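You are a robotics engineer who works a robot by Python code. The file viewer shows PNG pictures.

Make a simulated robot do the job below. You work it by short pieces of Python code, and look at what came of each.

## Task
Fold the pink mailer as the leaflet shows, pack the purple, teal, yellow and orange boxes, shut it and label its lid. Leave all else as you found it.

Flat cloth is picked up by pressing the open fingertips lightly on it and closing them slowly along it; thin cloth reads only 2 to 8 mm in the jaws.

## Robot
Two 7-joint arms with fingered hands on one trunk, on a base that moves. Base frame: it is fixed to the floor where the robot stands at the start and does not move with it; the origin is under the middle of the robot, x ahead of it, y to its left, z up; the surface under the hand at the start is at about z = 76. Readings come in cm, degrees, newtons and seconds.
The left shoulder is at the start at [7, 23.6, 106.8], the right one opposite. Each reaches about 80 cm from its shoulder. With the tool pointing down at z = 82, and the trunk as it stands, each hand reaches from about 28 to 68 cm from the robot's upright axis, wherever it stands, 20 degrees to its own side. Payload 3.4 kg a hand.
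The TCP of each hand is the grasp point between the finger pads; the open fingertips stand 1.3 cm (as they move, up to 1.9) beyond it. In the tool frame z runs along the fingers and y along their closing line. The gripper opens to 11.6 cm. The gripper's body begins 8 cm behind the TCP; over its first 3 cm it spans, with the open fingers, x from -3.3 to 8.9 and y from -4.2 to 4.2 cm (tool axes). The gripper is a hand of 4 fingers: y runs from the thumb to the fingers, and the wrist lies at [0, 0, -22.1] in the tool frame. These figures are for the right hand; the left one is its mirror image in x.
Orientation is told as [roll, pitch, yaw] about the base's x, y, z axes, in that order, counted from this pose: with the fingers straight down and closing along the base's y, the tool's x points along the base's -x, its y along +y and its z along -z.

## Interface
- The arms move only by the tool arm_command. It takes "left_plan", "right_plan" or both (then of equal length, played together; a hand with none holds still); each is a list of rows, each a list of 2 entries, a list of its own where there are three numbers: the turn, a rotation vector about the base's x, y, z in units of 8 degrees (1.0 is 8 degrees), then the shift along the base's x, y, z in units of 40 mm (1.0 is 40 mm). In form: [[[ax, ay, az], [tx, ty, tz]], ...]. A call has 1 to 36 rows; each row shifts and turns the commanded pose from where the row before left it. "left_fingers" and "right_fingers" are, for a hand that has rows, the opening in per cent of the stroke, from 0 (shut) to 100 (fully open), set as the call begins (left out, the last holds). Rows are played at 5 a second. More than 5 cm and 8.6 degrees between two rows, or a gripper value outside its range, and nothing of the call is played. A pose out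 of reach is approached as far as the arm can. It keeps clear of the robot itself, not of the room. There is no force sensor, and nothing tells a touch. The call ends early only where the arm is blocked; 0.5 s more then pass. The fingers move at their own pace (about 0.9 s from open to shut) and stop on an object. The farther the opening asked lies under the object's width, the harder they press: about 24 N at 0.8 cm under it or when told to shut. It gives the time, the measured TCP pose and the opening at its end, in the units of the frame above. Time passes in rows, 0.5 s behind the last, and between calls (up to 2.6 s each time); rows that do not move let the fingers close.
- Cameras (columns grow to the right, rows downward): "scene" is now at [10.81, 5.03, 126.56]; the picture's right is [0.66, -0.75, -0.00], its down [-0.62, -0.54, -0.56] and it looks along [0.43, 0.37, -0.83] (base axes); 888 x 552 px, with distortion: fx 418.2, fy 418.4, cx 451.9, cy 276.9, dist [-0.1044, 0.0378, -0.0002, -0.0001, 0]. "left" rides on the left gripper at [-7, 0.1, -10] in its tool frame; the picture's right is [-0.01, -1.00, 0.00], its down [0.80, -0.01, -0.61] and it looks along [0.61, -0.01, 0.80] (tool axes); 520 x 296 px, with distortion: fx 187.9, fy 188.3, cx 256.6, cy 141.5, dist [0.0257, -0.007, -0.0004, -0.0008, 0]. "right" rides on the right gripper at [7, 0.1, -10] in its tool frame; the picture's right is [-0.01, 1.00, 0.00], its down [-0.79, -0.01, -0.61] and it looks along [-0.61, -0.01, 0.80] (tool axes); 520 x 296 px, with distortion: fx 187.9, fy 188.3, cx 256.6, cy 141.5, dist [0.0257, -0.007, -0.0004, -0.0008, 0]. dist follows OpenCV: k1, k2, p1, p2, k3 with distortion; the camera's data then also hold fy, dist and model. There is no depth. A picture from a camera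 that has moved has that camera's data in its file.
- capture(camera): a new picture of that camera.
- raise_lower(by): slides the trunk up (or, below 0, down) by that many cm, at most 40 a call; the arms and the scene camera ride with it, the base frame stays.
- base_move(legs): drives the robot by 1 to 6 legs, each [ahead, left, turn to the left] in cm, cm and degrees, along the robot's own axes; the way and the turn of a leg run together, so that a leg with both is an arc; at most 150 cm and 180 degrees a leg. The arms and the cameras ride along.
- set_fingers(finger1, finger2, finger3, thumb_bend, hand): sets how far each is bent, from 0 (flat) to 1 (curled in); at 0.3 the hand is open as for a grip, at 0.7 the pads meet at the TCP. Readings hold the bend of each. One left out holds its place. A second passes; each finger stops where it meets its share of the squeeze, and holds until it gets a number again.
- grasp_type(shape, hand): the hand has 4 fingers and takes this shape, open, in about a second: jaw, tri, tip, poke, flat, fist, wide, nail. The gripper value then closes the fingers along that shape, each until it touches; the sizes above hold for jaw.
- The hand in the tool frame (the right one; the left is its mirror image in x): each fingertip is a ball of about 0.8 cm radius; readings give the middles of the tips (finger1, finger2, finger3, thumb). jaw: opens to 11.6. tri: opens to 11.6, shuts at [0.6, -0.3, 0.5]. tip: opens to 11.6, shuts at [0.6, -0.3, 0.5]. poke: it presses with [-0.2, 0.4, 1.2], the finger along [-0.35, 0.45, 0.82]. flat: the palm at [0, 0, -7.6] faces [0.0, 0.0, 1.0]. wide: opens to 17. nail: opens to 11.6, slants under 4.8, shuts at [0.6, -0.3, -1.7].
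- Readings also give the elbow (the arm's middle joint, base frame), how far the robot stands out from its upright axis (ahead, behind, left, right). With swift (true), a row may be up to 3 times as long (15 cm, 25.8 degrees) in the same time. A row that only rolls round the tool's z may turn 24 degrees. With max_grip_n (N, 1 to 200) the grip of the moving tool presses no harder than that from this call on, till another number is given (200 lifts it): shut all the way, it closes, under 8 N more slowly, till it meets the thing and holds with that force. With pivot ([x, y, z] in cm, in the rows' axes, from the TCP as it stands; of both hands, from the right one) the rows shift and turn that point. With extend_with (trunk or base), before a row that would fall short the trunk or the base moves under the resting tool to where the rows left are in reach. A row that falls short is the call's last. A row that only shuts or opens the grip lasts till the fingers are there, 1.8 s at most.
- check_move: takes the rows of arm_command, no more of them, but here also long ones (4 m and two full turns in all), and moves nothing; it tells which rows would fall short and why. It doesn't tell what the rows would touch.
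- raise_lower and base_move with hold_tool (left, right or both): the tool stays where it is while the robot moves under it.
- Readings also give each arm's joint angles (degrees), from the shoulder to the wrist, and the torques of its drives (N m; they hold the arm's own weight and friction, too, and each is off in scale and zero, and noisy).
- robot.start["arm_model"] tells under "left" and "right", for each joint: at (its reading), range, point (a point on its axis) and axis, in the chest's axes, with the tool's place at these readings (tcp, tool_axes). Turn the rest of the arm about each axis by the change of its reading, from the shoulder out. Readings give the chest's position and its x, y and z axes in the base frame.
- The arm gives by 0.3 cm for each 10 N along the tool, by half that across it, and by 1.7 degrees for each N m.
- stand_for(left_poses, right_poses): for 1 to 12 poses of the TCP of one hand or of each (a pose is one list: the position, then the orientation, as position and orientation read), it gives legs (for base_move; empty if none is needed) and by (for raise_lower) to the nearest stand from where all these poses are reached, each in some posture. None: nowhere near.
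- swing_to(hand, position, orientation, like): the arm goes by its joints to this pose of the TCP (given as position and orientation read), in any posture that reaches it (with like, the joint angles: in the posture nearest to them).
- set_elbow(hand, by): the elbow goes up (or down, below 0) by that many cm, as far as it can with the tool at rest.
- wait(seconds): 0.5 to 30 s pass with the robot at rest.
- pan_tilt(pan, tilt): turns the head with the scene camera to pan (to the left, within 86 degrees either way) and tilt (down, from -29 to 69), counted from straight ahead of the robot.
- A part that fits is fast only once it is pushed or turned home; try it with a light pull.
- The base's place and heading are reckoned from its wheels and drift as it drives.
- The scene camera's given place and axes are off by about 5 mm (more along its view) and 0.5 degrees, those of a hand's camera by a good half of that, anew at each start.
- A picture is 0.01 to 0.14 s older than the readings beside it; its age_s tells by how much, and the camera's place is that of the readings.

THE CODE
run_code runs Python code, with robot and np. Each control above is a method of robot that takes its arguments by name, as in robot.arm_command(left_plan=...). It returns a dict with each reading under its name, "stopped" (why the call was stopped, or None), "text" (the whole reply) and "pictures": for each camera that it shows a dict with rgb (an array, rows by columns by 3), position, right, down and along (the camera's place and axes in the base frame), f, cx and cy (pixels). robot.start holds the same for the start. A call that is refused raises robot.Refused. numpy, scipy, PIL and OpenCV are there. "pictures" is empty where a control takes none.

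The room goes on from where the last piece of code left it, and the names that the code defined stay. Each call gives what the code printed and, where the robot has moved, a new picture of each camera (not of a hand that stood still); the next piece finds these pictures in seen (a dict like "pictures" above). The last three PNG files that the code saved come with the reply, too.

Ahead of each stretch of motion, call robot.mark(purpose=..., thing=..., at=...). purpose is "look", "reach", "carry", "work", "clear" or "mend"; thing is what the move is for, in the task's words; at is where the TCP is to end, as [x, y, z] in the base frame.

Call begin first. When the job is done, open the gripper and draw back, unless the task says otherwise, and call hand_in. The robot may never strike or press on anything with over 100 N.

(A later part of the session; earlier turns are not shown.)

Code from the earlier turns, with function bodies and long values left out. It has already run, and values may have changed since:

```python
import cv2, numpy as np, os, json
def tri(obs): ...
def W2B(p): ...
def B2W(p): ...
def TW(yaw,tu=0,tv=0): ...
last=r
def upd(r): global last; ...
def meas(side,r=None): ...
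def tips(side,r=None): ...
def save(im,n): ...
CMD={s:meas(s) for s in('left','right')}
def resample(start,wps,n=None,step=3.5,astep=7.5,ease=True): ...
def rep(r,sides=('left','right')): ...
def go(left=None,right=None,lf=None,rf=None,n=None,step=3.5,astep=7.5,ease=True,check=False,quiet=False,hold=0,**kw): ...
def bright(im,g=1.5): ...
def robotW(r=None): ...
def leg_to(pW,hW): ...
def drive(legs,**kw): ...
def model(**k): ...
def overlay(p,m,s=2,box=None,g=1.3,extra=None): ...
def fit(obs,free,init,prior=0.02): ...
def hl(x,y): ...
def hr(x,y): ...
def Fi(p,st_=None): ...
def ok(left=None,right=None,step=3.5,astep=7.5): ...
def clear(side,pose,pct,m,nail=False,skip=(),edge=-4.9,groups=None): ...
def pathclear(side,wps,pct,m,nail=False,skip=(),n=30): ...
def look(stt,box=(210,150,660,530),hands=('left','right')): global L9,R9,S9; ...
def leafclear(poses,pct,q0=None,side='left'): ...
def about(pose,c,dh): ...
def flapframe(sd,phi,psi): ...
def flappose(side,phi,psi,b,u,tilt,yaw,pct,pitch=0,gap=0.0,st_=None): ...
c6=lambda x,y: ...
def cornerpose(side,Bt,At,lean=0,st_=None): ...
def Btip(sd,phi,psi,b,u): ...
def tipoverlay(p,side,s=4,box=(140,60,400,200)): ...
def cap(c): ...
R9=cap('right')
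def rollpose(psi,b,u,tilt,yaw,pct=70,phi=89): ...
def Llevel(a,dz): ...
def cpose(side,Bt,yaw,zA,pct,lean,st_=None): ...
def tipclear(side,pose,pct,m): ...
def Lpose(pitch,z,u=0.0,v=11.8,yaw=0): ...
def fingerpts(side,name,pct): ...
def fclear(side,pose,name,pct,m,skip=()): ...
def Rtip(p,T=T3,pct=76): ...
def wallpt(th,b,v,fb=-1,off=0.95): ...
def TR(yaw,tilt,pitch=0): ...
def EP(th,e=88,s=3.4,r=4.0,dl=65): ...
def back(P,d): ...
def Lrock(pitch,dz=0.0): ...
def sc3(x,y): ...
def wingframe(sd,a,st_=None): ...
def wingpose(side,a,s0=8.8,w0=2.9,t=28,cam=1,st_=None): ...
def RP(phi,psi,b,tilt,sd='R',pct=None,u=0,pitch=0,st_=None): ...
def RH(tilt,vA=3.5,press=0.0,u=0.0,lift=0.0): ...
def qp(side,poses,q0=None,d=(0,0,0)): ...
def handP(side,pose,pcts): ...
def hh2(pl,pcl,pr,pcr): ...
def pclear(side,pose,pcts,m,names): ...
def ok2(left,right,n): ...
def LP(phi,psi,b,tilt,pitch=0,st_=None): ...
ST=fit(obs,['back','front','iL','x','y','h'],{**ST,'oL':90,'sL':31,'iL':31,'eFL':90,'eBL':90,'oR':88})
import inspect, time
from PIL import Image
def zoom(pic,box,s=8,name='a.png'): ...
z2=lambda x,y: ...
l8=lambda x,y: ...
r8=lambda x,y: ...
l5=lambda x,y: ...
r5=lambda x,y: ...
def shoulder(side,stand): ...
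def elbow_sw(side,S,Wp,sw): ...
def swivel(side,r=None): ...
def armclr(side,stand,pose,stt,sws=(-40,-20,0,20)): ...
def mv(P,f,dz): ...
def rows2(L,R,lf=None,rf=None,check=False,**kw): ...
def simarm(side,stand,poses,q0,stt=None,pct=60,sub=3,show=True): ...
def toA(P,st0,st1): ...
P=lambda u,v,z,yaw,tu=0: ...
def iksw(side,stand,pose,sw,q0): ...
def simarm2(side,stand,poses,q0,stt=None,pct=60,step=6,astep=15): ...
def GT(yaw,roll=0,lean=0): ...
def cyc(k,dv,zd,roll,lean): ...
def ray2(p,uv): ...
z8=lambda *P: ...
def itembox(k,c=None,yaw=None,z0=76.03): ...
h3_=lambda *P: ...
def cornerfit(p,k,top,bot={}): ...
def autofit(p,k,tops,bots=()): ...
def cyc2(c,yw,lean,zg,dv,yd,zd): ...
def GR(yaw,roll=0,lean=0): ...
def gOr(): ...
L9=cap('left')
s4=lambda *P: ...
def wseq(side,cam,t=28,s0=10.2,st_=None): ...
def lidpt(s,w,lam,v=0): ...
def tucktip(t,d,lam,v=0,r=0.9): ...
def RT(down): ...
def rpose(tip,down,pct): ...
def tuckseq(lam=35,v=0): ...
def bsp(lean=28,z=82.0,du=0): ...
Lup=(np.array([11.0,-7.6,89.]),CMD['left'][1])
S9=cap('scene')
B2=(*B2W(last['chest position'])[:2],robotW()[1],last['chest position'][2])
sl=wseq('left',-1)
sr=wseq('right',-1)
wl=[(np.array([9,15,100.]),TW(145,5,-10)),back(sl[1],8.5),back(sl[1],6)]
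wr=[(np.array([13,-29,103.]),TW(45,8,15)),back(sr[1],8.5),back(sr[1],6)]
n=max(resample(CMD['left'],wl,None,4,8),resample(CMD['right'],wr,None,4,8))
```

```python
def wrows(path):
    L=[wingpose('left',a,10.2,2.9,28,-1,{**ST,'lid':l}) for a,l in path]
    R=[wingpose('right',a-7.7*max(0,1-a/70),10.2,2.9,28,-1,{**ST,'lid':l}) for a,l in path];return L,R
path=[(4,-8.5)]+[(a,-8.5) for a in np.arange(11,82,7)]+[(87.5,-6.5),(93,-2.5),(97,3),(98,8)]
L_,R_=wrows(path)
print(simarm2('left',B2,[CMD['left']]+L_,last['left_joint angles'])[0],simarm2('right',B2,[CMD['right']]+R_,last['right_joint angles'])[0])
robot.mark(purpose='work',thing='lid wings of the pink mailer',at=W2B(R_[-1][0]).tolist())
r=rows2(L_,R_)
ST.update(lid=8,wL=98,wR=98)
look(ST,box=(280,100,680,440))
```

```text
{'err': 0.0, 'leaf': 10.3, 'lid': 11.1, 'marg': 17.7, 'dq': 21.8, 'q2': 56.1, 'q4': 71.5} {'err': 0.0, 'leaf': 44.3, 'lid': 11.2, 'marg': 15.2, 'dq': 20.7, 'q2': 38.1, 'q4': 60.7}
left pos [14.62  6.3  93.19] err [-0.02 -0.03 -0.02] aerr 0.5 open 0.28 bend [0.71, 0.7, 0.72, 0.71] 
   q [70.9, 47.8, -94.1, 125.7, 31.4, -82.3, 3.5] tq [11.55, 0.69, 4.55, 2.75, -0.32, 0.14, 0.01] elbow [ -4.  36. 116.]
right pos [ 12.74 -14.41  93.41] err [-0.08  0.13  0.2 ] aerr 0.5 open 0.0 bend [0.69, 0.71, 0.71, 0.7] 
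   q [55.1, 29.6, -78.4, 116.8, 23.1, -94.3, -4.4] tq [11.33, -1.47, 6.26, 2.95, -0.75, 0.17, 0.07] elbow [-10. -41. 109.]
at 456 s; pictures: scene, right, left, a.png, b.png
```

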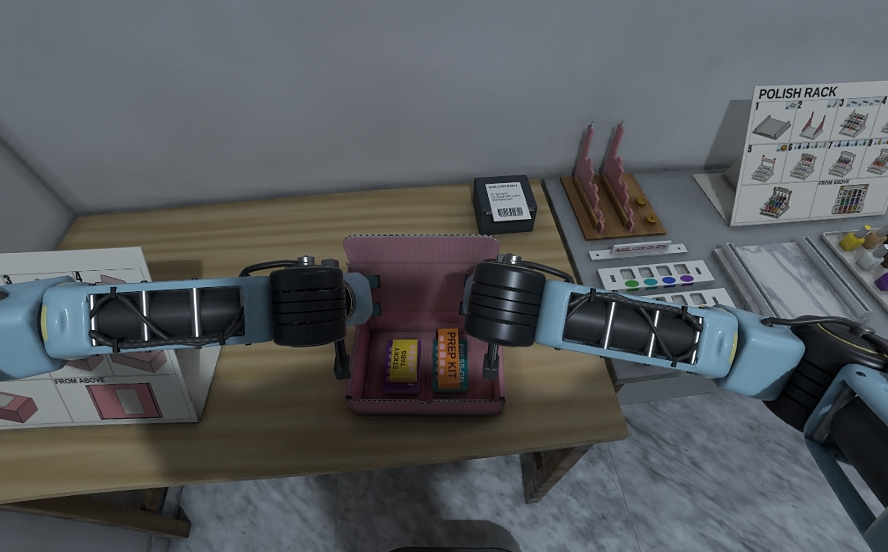

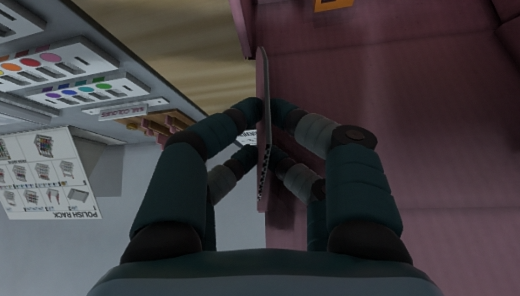

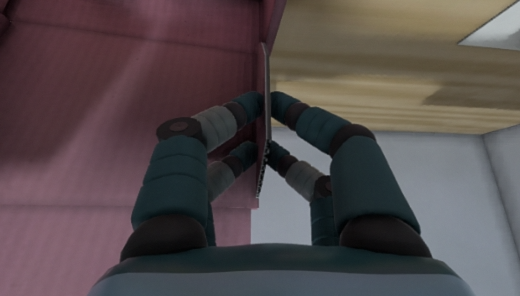

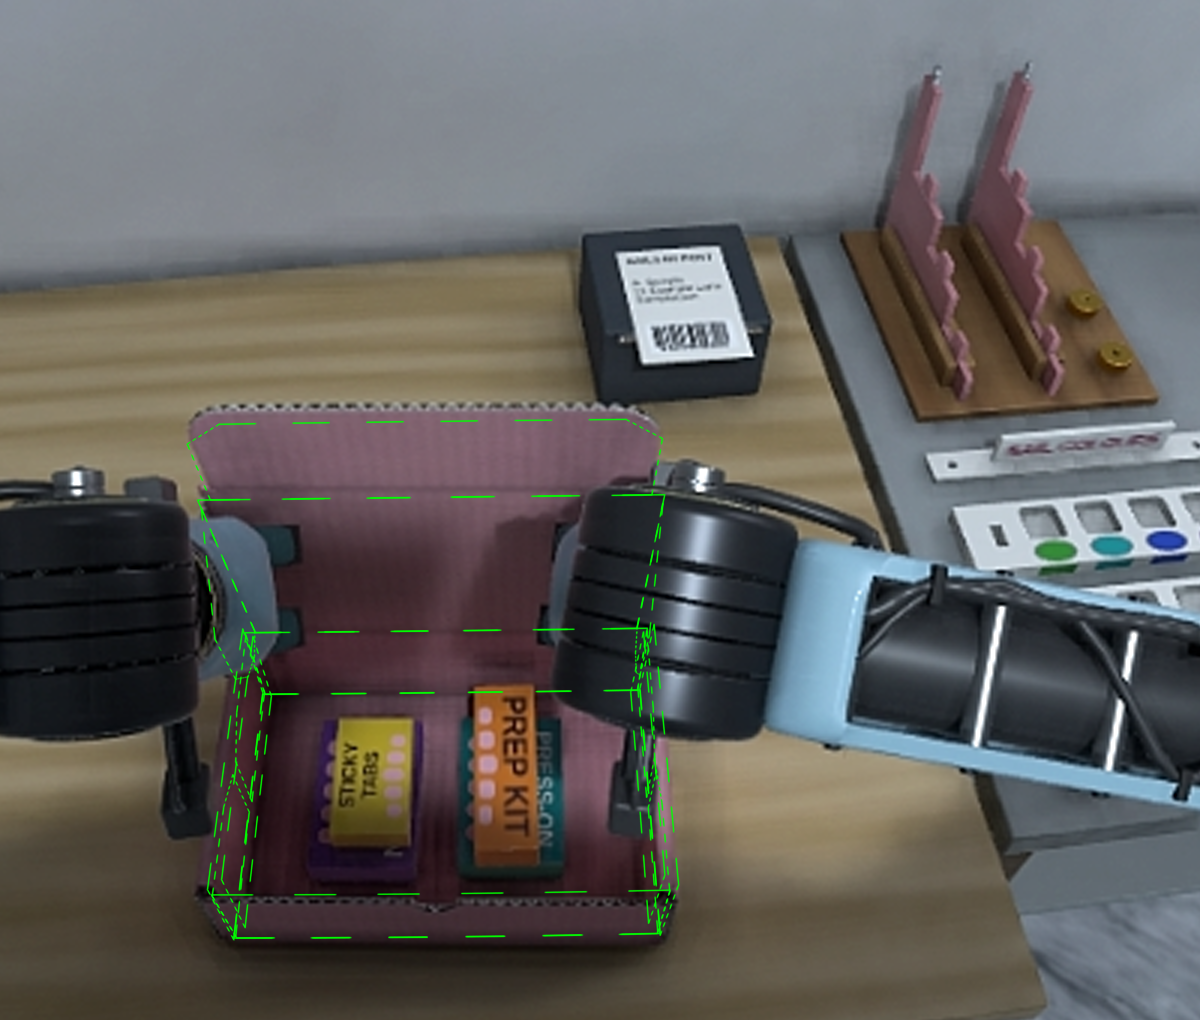

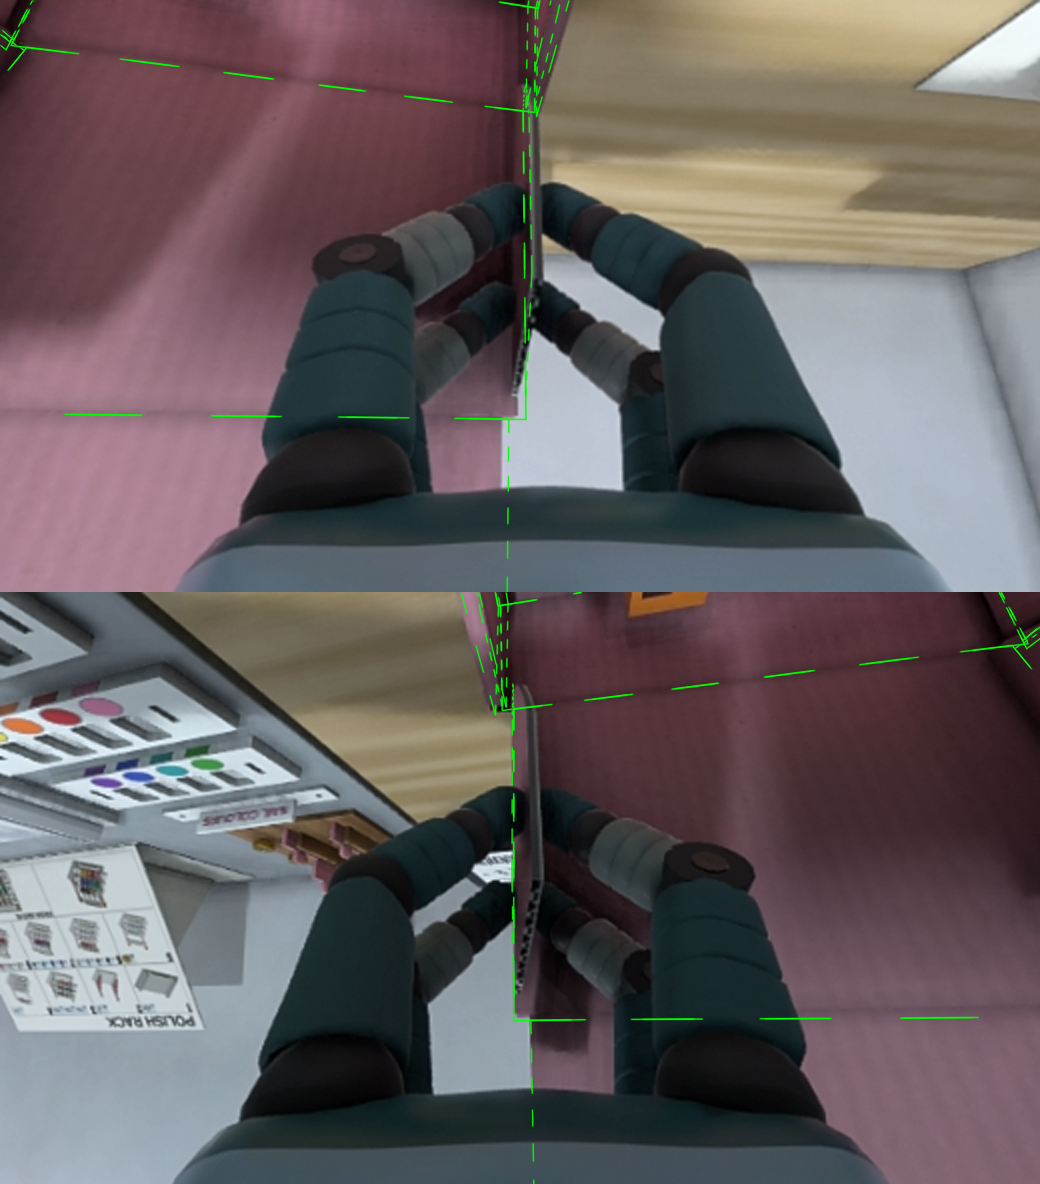

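```python
def wrows2(path):
    return [wingpose('left',a,10.2,2.9,28,-1,{**ST,'lid':l}) for a,b,l in path],[wingpose('right',b,10.2,2.9,28,-1,{**ST,'lid':l}) for a,b,l in path]
L_,R_=wrows2([(102,98,10),(105,98,15),(105,98,22),(105,98,29),(105,98,35),(105,98,38)])
robot.mark(purpose='work',thing='lid of the pink mailer',at=W2B(R_[-1][0]).tolist())
r=rows2(L_,R_)
ST.update(lid=38,wL=101,wR=102)
look(ST,box=(280,160,620,460))
```

```text
left pos [10.41  6.21 89.62] err [ 0.06 -0.13  0.04] aerr 0.4 open 0.39 bend [0.71, 0.7, 0.72, 0.73] 
   q [56.8, 40.6, -113.0, 125.0, -21.3, -97.1, 32.6] tq [9.16, -0.62, 3.54, 4.56, -0.86, -0.07, 0.02] elbow [ -5.  33. 110.]
right pos [  8.42 -13.99  89.69] err [-0.08  0.16  0.16] aerr 0.5 open 0.0 bend [0.69, 0.7, 0.71, 0.7] 
   q [46.0, 30.6, -101.7, 118.6, -25.8, -94.9, 16.9] tq [6.66, -1.69, 3.37, 3.08, -0.58, 0.05, 0.01] elbow [-13. -41. 105.]
at 457 s; pictures: scene, right, left, a.png, b.png
```

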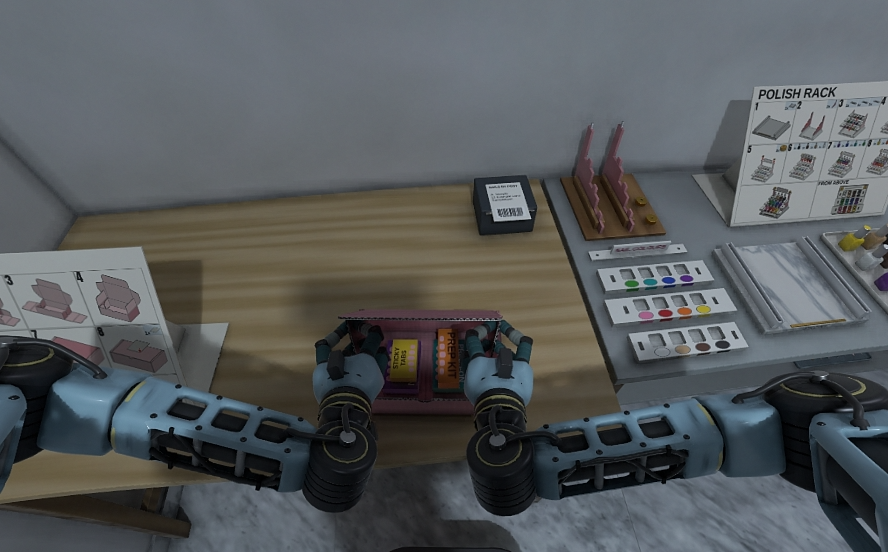

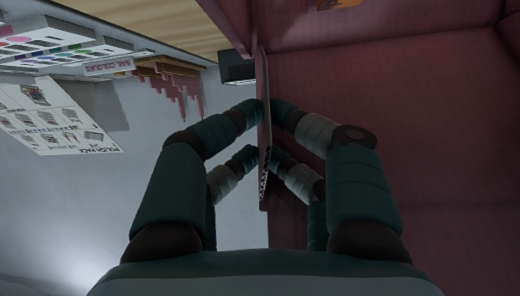

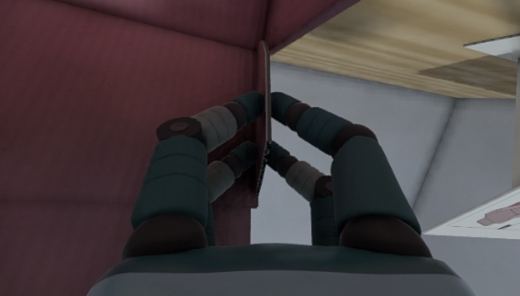

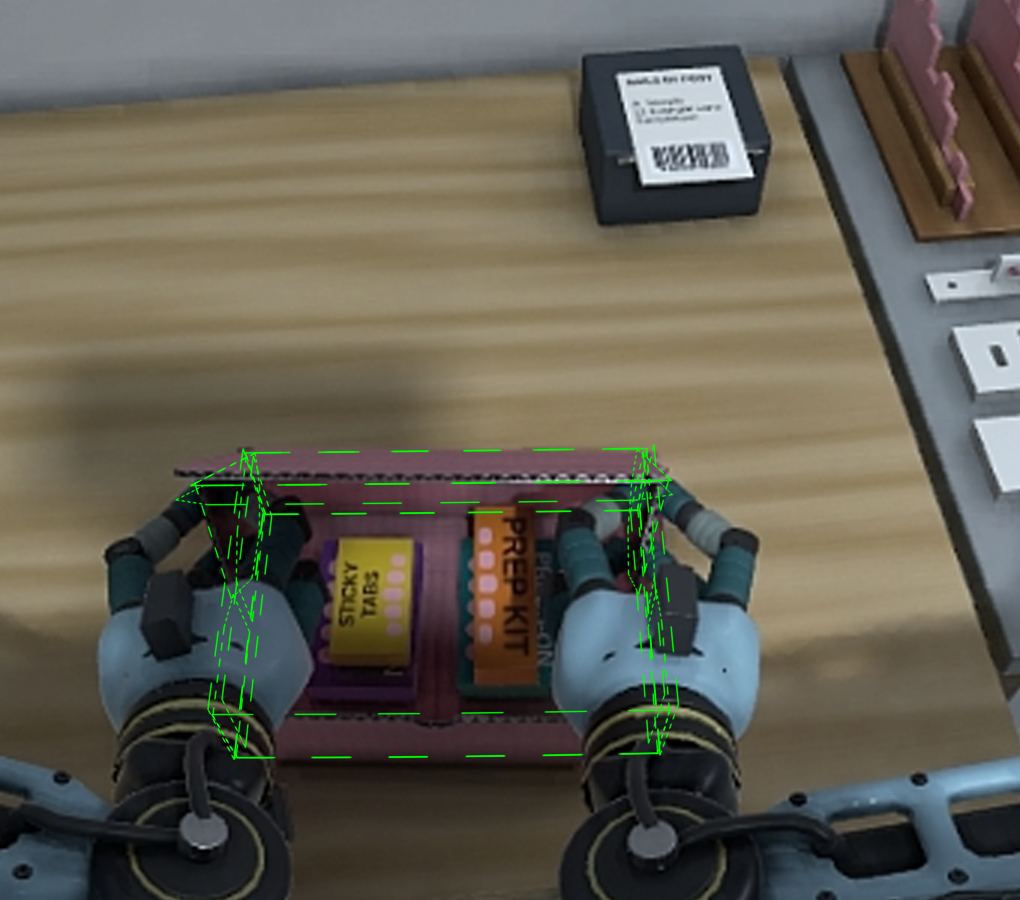

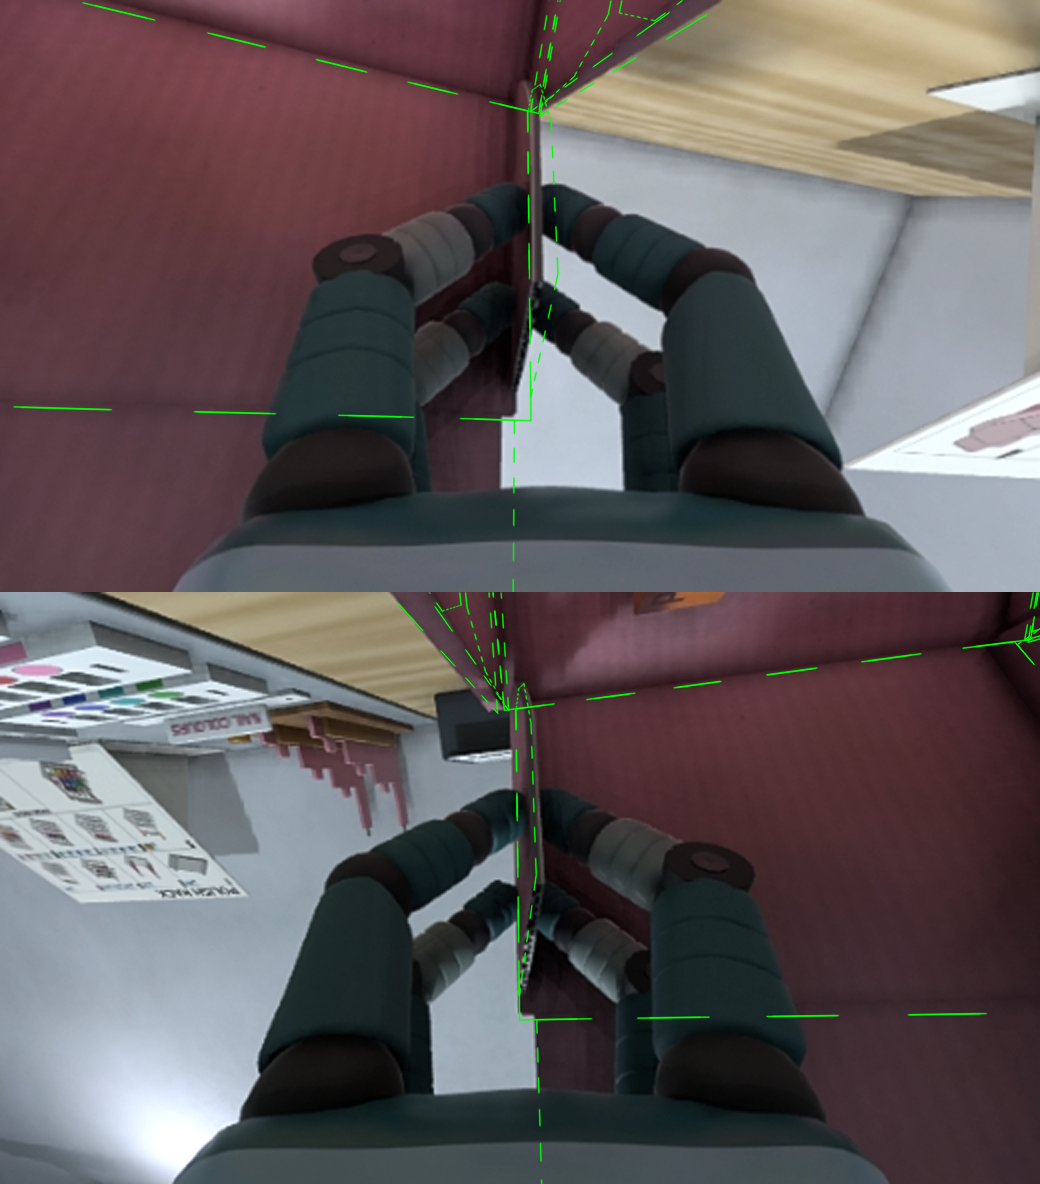

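```python
for l in(53,55,57,59):
    L_,R_=wrows2([(100,95,l)]);m=model(**{**ST,'lid':l})
    for pct in(0,14):
        print(l,pct,{k:v for k,v in clear('left',L_[0],pct,m,skip=('wL','lid','tuck','wR','eFL','eBL')).items() if v[0]<1.3},{k:v for k,v in clear('right',R_[0],pct,m,skip=('wL','lid','tuck','wR','eFR','eBR')).items() if v[0]<1.3})
L_,R_=wrows2([(104,98,42),(103,97,48),(101,96,53),(100,95,56)])
print(simarm2('left',B2,[CMD['left']]+L_,last['left_joint angles'])[0],simarm2('right',B2,[CMD['right']]+R_,last['right_joint angles'])[0])
```

```text
53 0 {'tip-': (0.7, 'iL'), 'mid-': (0.7, 'oL'), 'prox-': (1.0, 'oL')} {'tip-': (0.7, 'iR'), 'mid-': (0.8, 'oR')}
53 14 {'tip-': (0.6, 'oL'), 'mid-': (0.7, 'oL'), 'prox-': (1.2, 'oL')} {'tip-': (0.7, 'oR'), 'mid-': (0.8, 'oR')}
55 0 {'tip-': (0.4, 'iL'), 'mid-': (0.3, 'oL'), 'prox-': (0.5, 'oL')} {'tip+': (1.2, 'iR'), 'prox+': (1.1, 'front'), 'tip-': (0.3, 'iR'), 'mid-': (0.4, 'oR'), 'prox-': (0.9, 'oR')}
55 14 {'tip-': (0.2, 'oL'), 'mid-': (0.3, 'oL'), 'prox-': (0.7, 'oL')} {'prox+': (1.2, 'front'), 'tip-': (0.3, 'oR'), 'mid-': (0.5, 'oR'), 'prox-': (1.1, 'oR')}
57 0 {'tip+': (1.1, 'iL'), 'prox+': (0.9, 'front'), 'tip-': (0.0, 'iL'), 'mid-': (-0.1, 'oL'), 'prox-': (0.1, 'oL')} {'tip+': (0.9, 'iR'), 'mid+': (0.9, 'front'), 'prox+': (0.6, 'front'), 'tip-': (-0.0, 'iR'), 'mid-': (0.0, 'oR'), 'prox-': (0.5, 'oR')}
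57 14 {'prox+': (0.9, 'front'), 'tip-': (-0.1, 'oL'), 'mid-': (-0.1, 'oL'), 'prox-': (0.4, 'oL')} {'mid+': (0.9, 'front'), 'prox+': (0.6, 'front'), 'tip-': (-0.0, 'oR'), 'mid-': (0.1, 'oR'), 'prox-': (0.8, 'oR')}
59 0 {'tip+': (0.9, 'iL'), 'mid+': (0.8, 'front'), 'prox+': (0.3, 'front'), 'tip-': (-0.4, 'iL'), 'mid-': (-0.5, 'oL'), 'prox-': (-0.2, 'oL')} {'tip+': (0.8, 'iR'), 'mid+': (0.4, 'front'), 'prox+': (0.0, 'front'), 'tip-': (-0.4, 'iR'), 'mid-': (-0.4, 'oR'), 'prox-': (0.2, 'oR')}
59 14 {'mid+': (0.8, 'front'), 'prox+': (0.4, 'front'), 'tip-': (-0.5, 'oL'), 'mid-': (-0.4, 'oL'), 'prox-': (0.2, 'oL')} {'mid+': (0.4, 'front'), 'prox+': (0.1, 'front'), 'tip-': (-0.4, 'oR'), 'mid-': (-0.2, 'oR'), 'prox-': (0.6, 'oR')}
{'err': 0.0, 'leaf': 18.7, 'lid': 10.2, 'marg': 11.3, 'dq': 13.1, 'q2': 41.1, 'q4': 108.4} {'err': 0.0, 'leaf': 45.5, 'lid': 10.5, 'marg': 16.6, 'dq': 12.6, 'q2': 29.8, 'q4': 101.5}
at 457 s; pictures: none, as the robot has not moved
```

```python
L_,R_=wrows2([(104,98,42),(102,96,48),(99,94,53),(97,93,55.5)])
r=rows2(L_,R_)
ST.update(lid=54,wL=94,wR=96)
look(ST,box=(280,220,620,500))
```

```text
left pos [ 8.88  6.75 86.57] err [ 0.02 -0.14  0.05] aerr 0.4 open 0.39 bend [0.71, 0.7, 0.72, 0.73] 
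   q [46.0, 36.9, -118.9, 109.8, -48.8, -99.7, 36.6] tq [8.22, 0.44, 3.2, 4.77, -0.95, -0.21, -0.11] elbow [ -8.  32. 106.]
right pos [  6.98 -14.2   86.66] err [-0.02  0.09  0.16] aerr 0.3 open 0.0 bend [0.69, 0.7, 0.71, 0.7] 
   q [41.6, 26.4, -113.0, 103.6, -49.2, -97.3, 26.5] tq [5.76, -1.65, 2.47, 3.12, -0.53, 0.21, 0.02] elbow [-15. -39. 103.]
at 459 s; pictures: scene, right, left, a.png, b.png
```

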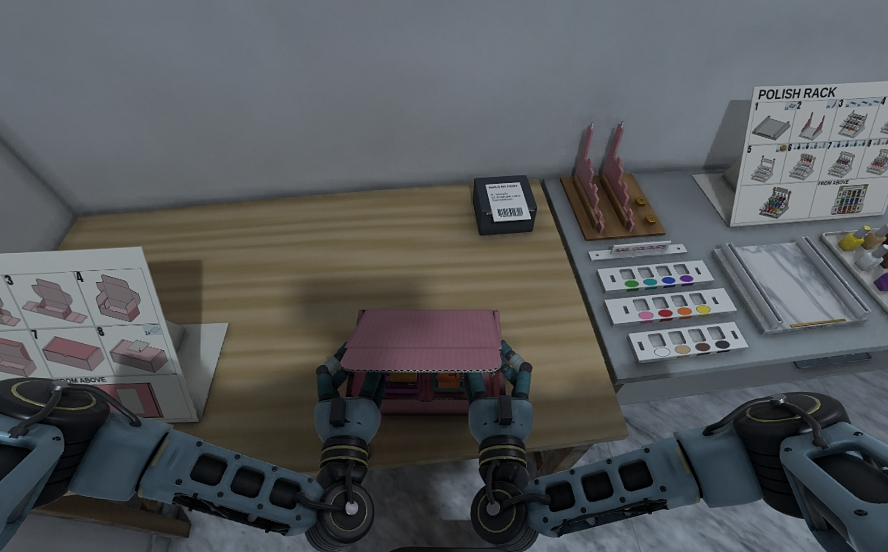

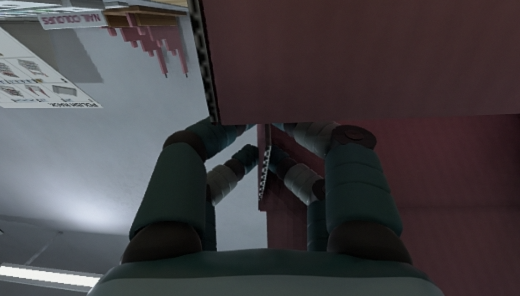

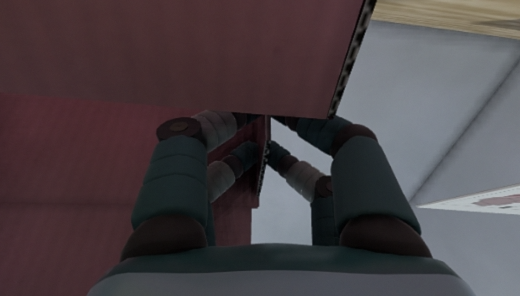

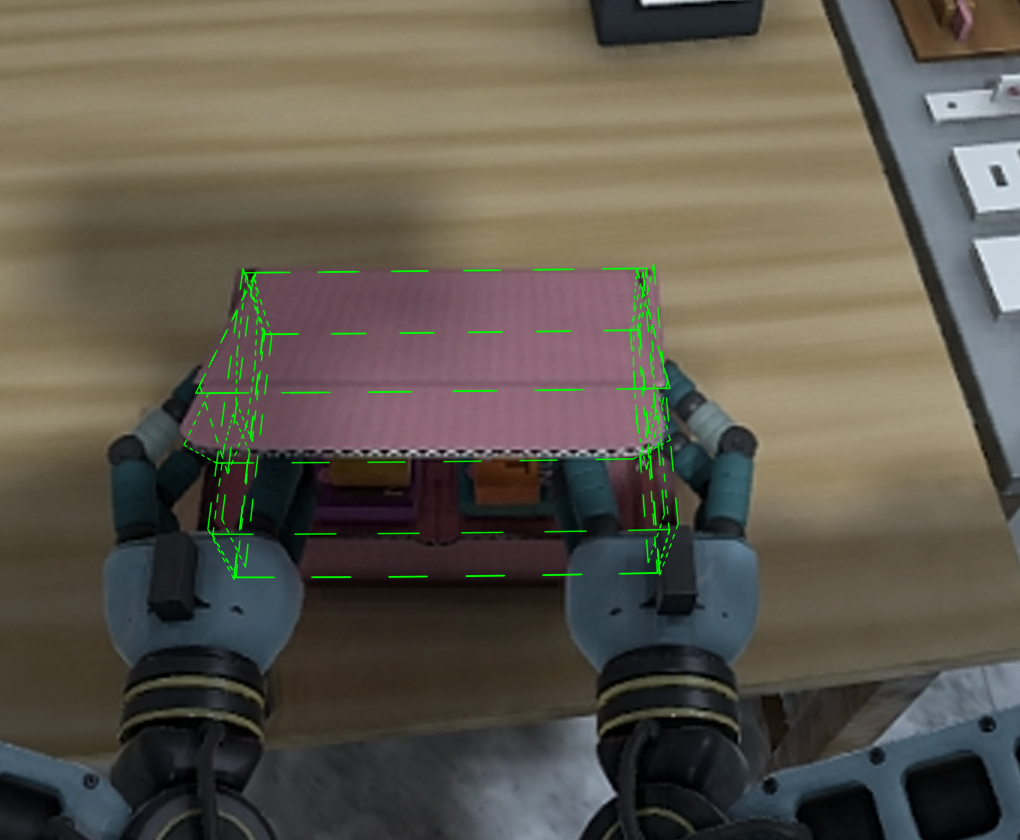

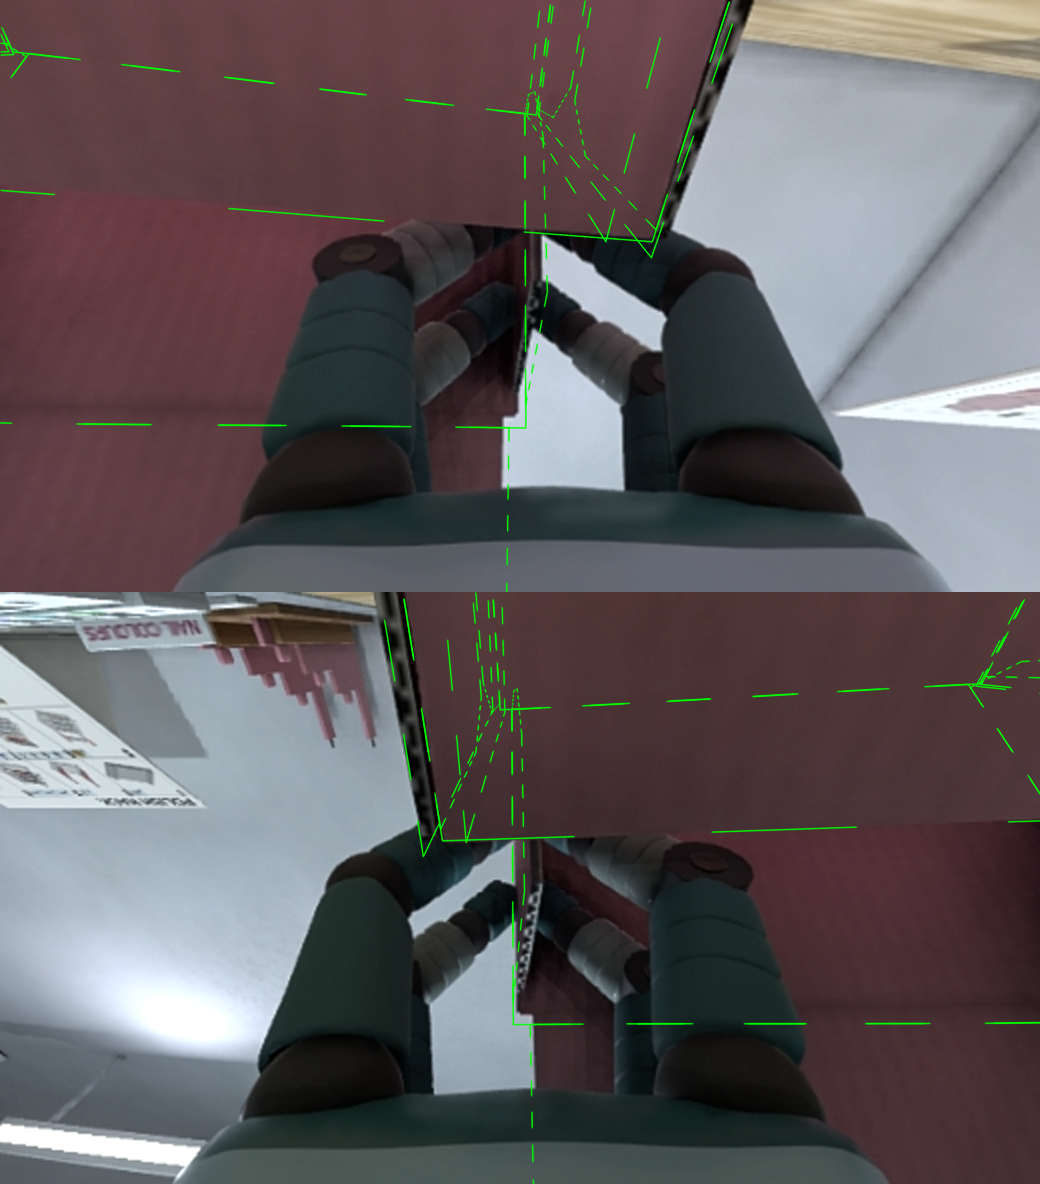

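```python
robot.mark(purpose='clear',thing='lid wings of the pink mailer',at=W2B(back(CMD['right'],6)[0]).tolist())
r=go(left=[],right=[],n=2,lf=16,rf=16)
look(ST,box=(280,220,620,500))
```

```text
left pos [ 8.91  6.72 86.57] err [ 0.04 -0.17  0.05] aerr 0.1 open 1.84 bend [0.64, 0.64, 0.64, 0.64] 
   q [46.0, 36.9, -118.9, 109.8, -48.8, -99.7, 36.6] tq [8.1, 0.97, 2.84, 4.45, -0.59, -0.42, -0.08] elbow [ -8.  32. 106.]
right pos [  6.9  -14.26  86.57] err [-0.11  0.04  0.07] aerr 0.3 open 1.99 bend [0.64, 0.64, 0.64, 0.63] 
   q [41.5, 26.4, -113.0, 103.4, -49.3, -97.2, 26.7] tq [6.21, -0.27, 2.66, 3.57, -0.8, -0.3, -0.01] elbow [-14. -39. 103.]
at 461 s; pictures: scene, right, left, a.png, b.png
```

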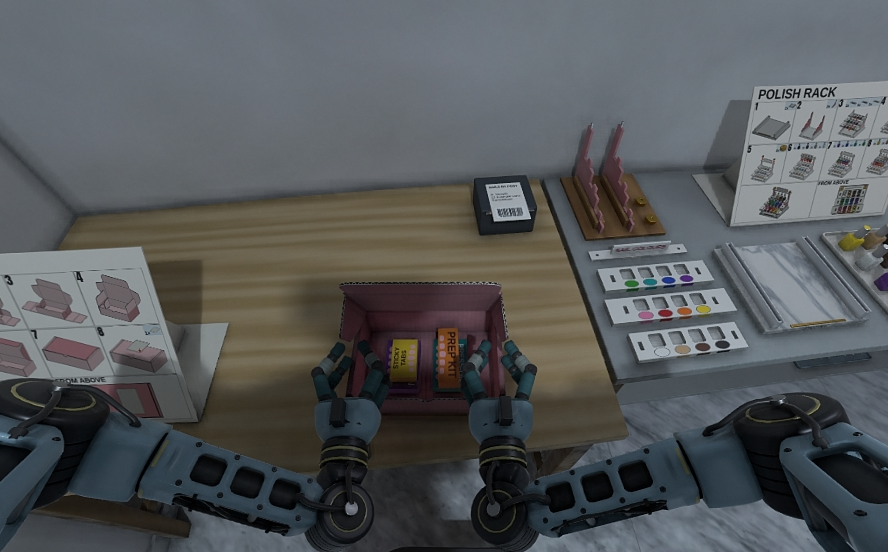

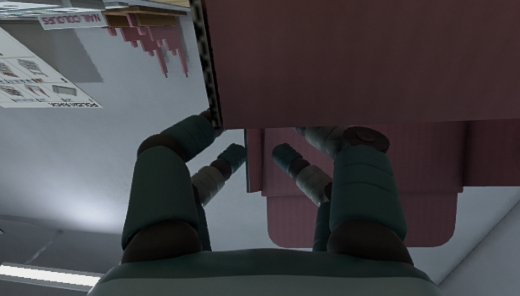

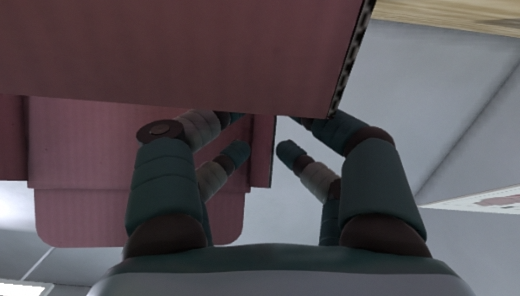

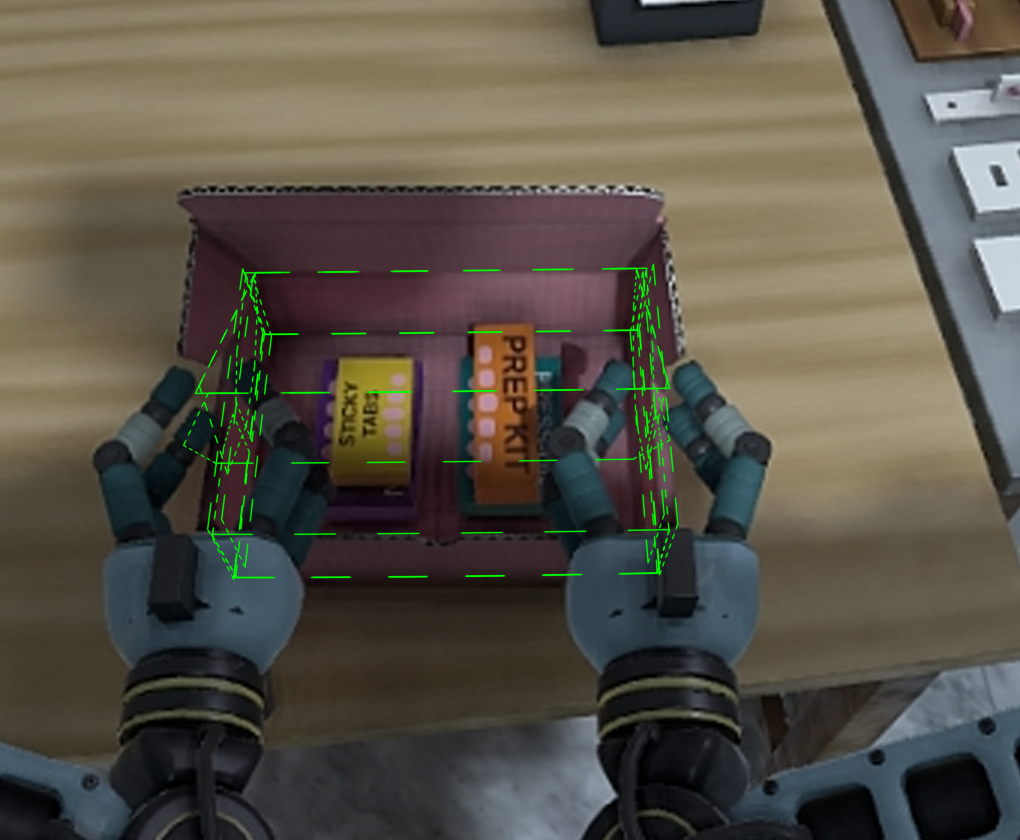

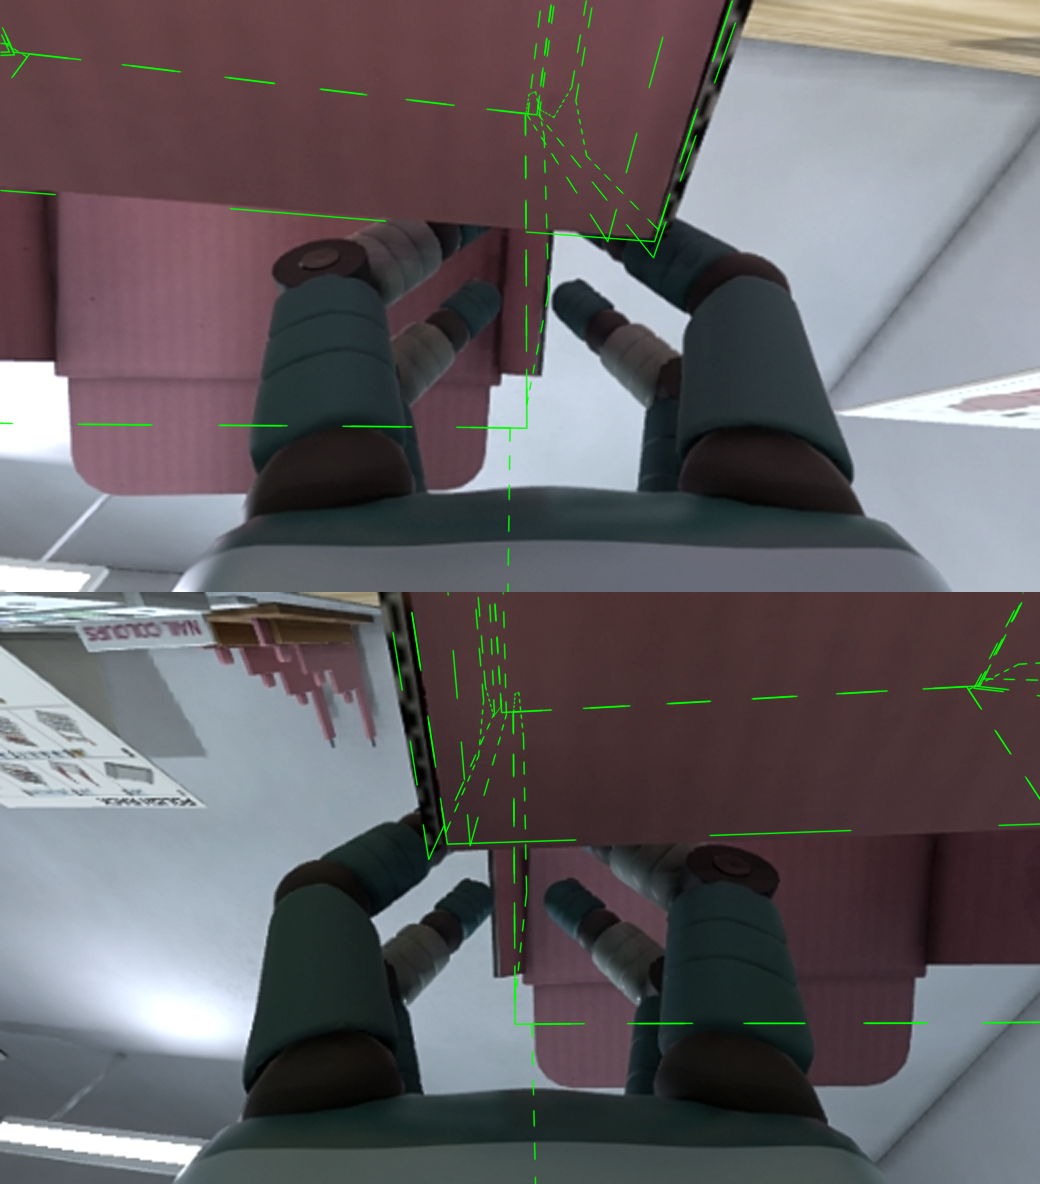

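```python
bx=(280,220);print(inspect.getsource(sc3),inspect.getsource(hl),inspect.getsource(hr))
q3=lambda x,y:(280+(x+.5)/3-.5,220+(y+.5)/3-.5);l2=lambda x,y:((x+.5)/2-.5,(y+.5)/2-.5);r2=lambda x,y:((x+.5)/2-.5,(y-592+.5)/2-.5)
obs=[(S9,'tuck',2,q3(200,190)),(S9,'tuck',3,q3(640,189)),(S9,'wL',4,q3(181,355)),(S9,'wR',4,q3(682,357)),
 (L9,'lid',1,l2(500,384)),(L9,'lid',2,l2(56,377)),(L9,'wL',4,l2(543,376)),(R9,'lid',2,r2(523,984)),(R9,'lid',1,r2(927,978)),(R9,'wR',4,r2(496,976))]
ST.update(x=10.65,y=-3.75)
s=fit(obs,['lid','wL','wR','tuck'],{**ST,'lid':25,'wL':72,'wR':72})
look(s,box=(280,220,620,500))
```

```text
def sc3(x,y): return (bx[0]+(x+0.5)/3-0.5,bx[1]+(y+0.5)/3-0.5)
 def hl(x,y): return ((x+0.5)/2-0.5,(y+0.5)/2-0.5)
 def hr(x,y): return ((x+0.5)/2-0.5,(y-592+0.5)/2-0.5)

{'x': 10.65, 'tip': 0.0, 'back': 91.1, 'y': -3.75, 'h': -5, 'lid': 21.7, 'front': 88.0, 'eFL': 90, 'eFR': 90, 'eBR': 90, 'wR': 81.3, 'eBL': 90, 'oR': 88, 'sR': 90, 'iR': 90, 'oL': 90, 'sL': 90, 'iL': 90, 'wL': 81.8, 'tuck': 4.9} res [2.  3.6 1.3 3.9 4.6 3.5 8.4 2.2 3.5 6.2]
at 461 s; pictures: a.png, b.png
```

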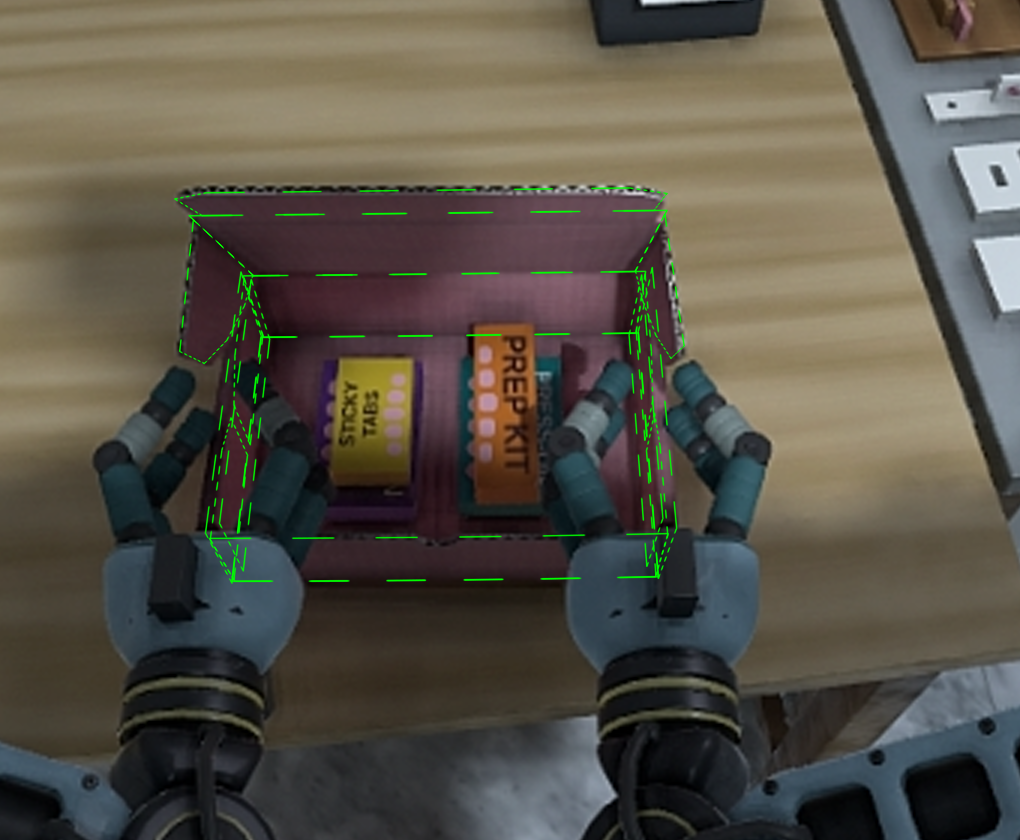

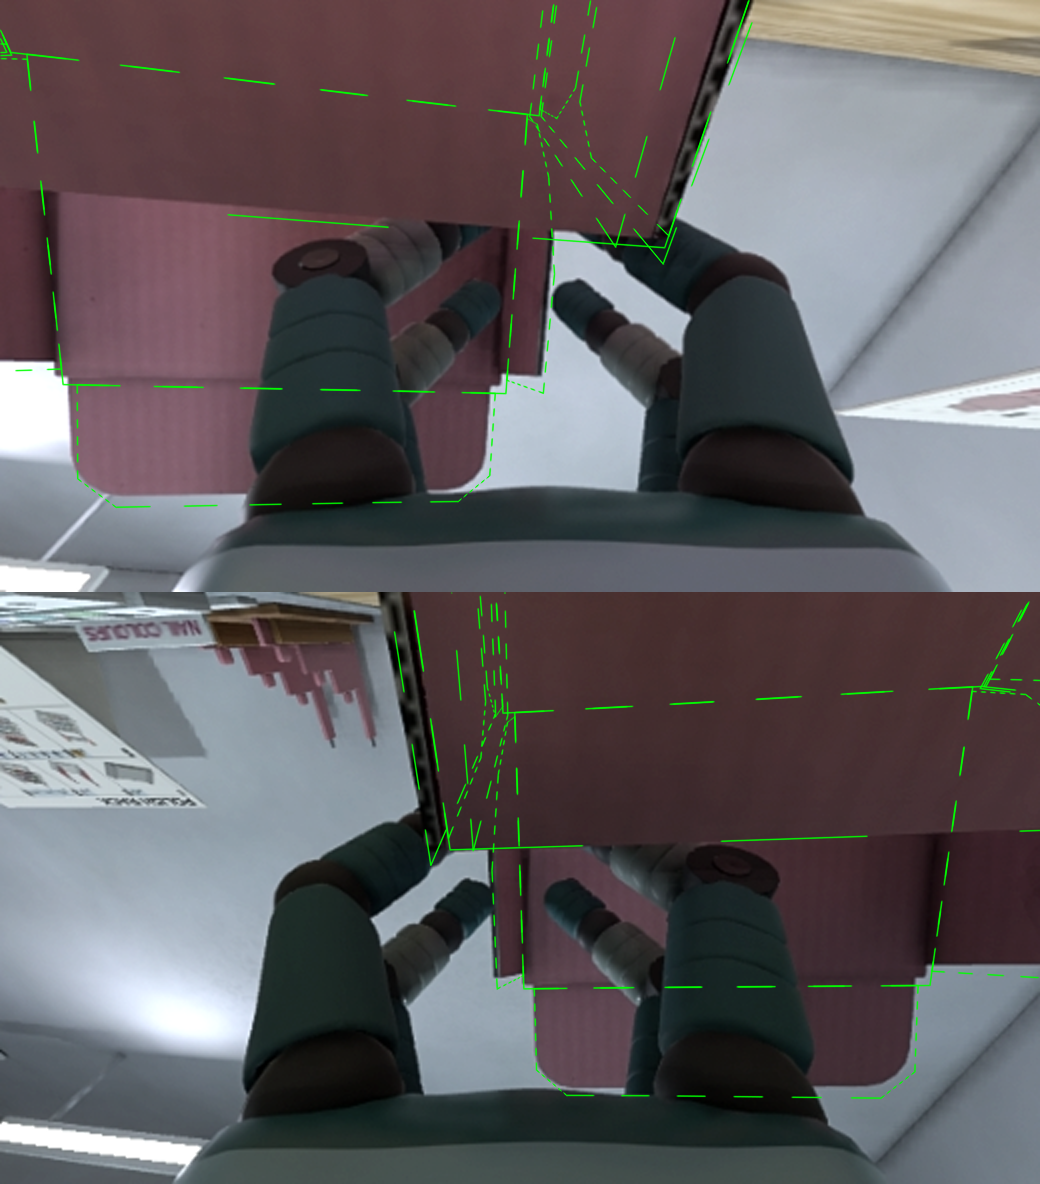

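```python
a=bright(S9['rgb'][280:360,330:390],2.0);b=bright(S9['rgb'][280:360,465:525],2.0)
Image.fromarray(np.hstack([a,b])).resize((1440,960),Image.LANCZOS).save('a.png')
def fitL(obs,free,init):
    return fit(obs,free,init)
s=fit(obs,['lid','wL','wR','x','y','back'],{**ST,'lid':25,'wL':80,'wR':80,'tuck':0})
for nm,o in(('lidL',[(S9,q3(192,219)),(L9,l2(500,384)),(R9,r2(927,978))]),('lidR',[(S9,q3(664,215)),(L9,l2(56,377)),(R9,r2(523,984))]),('wL',[(S9,q3(181,355)),(L9,l2(543,376))]),('wR',[(S9,q3(682,357)),(R9,r2(496,976))])):
    X,e=tri(o);print(nm,Fi(B2W(X)).round(2),np.round(e,1))
```

```text
{'x': 12.8, 'tip': 0.0, 'back': 104.7, 'y': -4.1, 'h': -5, 'lid': 10.1, 'front': 88.0, 'eFL': 90, 'eFR': 90, 'eBR': 90, 'wR': 83.1, 'eBL': 90, 'oR': 88, 'sR': 90, 'iR': 90, 'oL': 90, 'sL': 90, 'iL': 90, 'wL': 80.4, 'tuck': 0} res [4.2 2.6 0.7 2.8 1.6 0.7 1.  1.4 1.6 0.8]
lidL [ 1.91 10.7  96.66] [1.2 1.4 0.5]
lidR [  1.75 -10.89  96.65] [0.6 1.  0.5]
wL [-2.32 11.75 91.56] [0.6 1.1]
wR [ -2.65 -11.77  91.4 ] [0.2 0.3]
at 461 s; pictures: a.png
```

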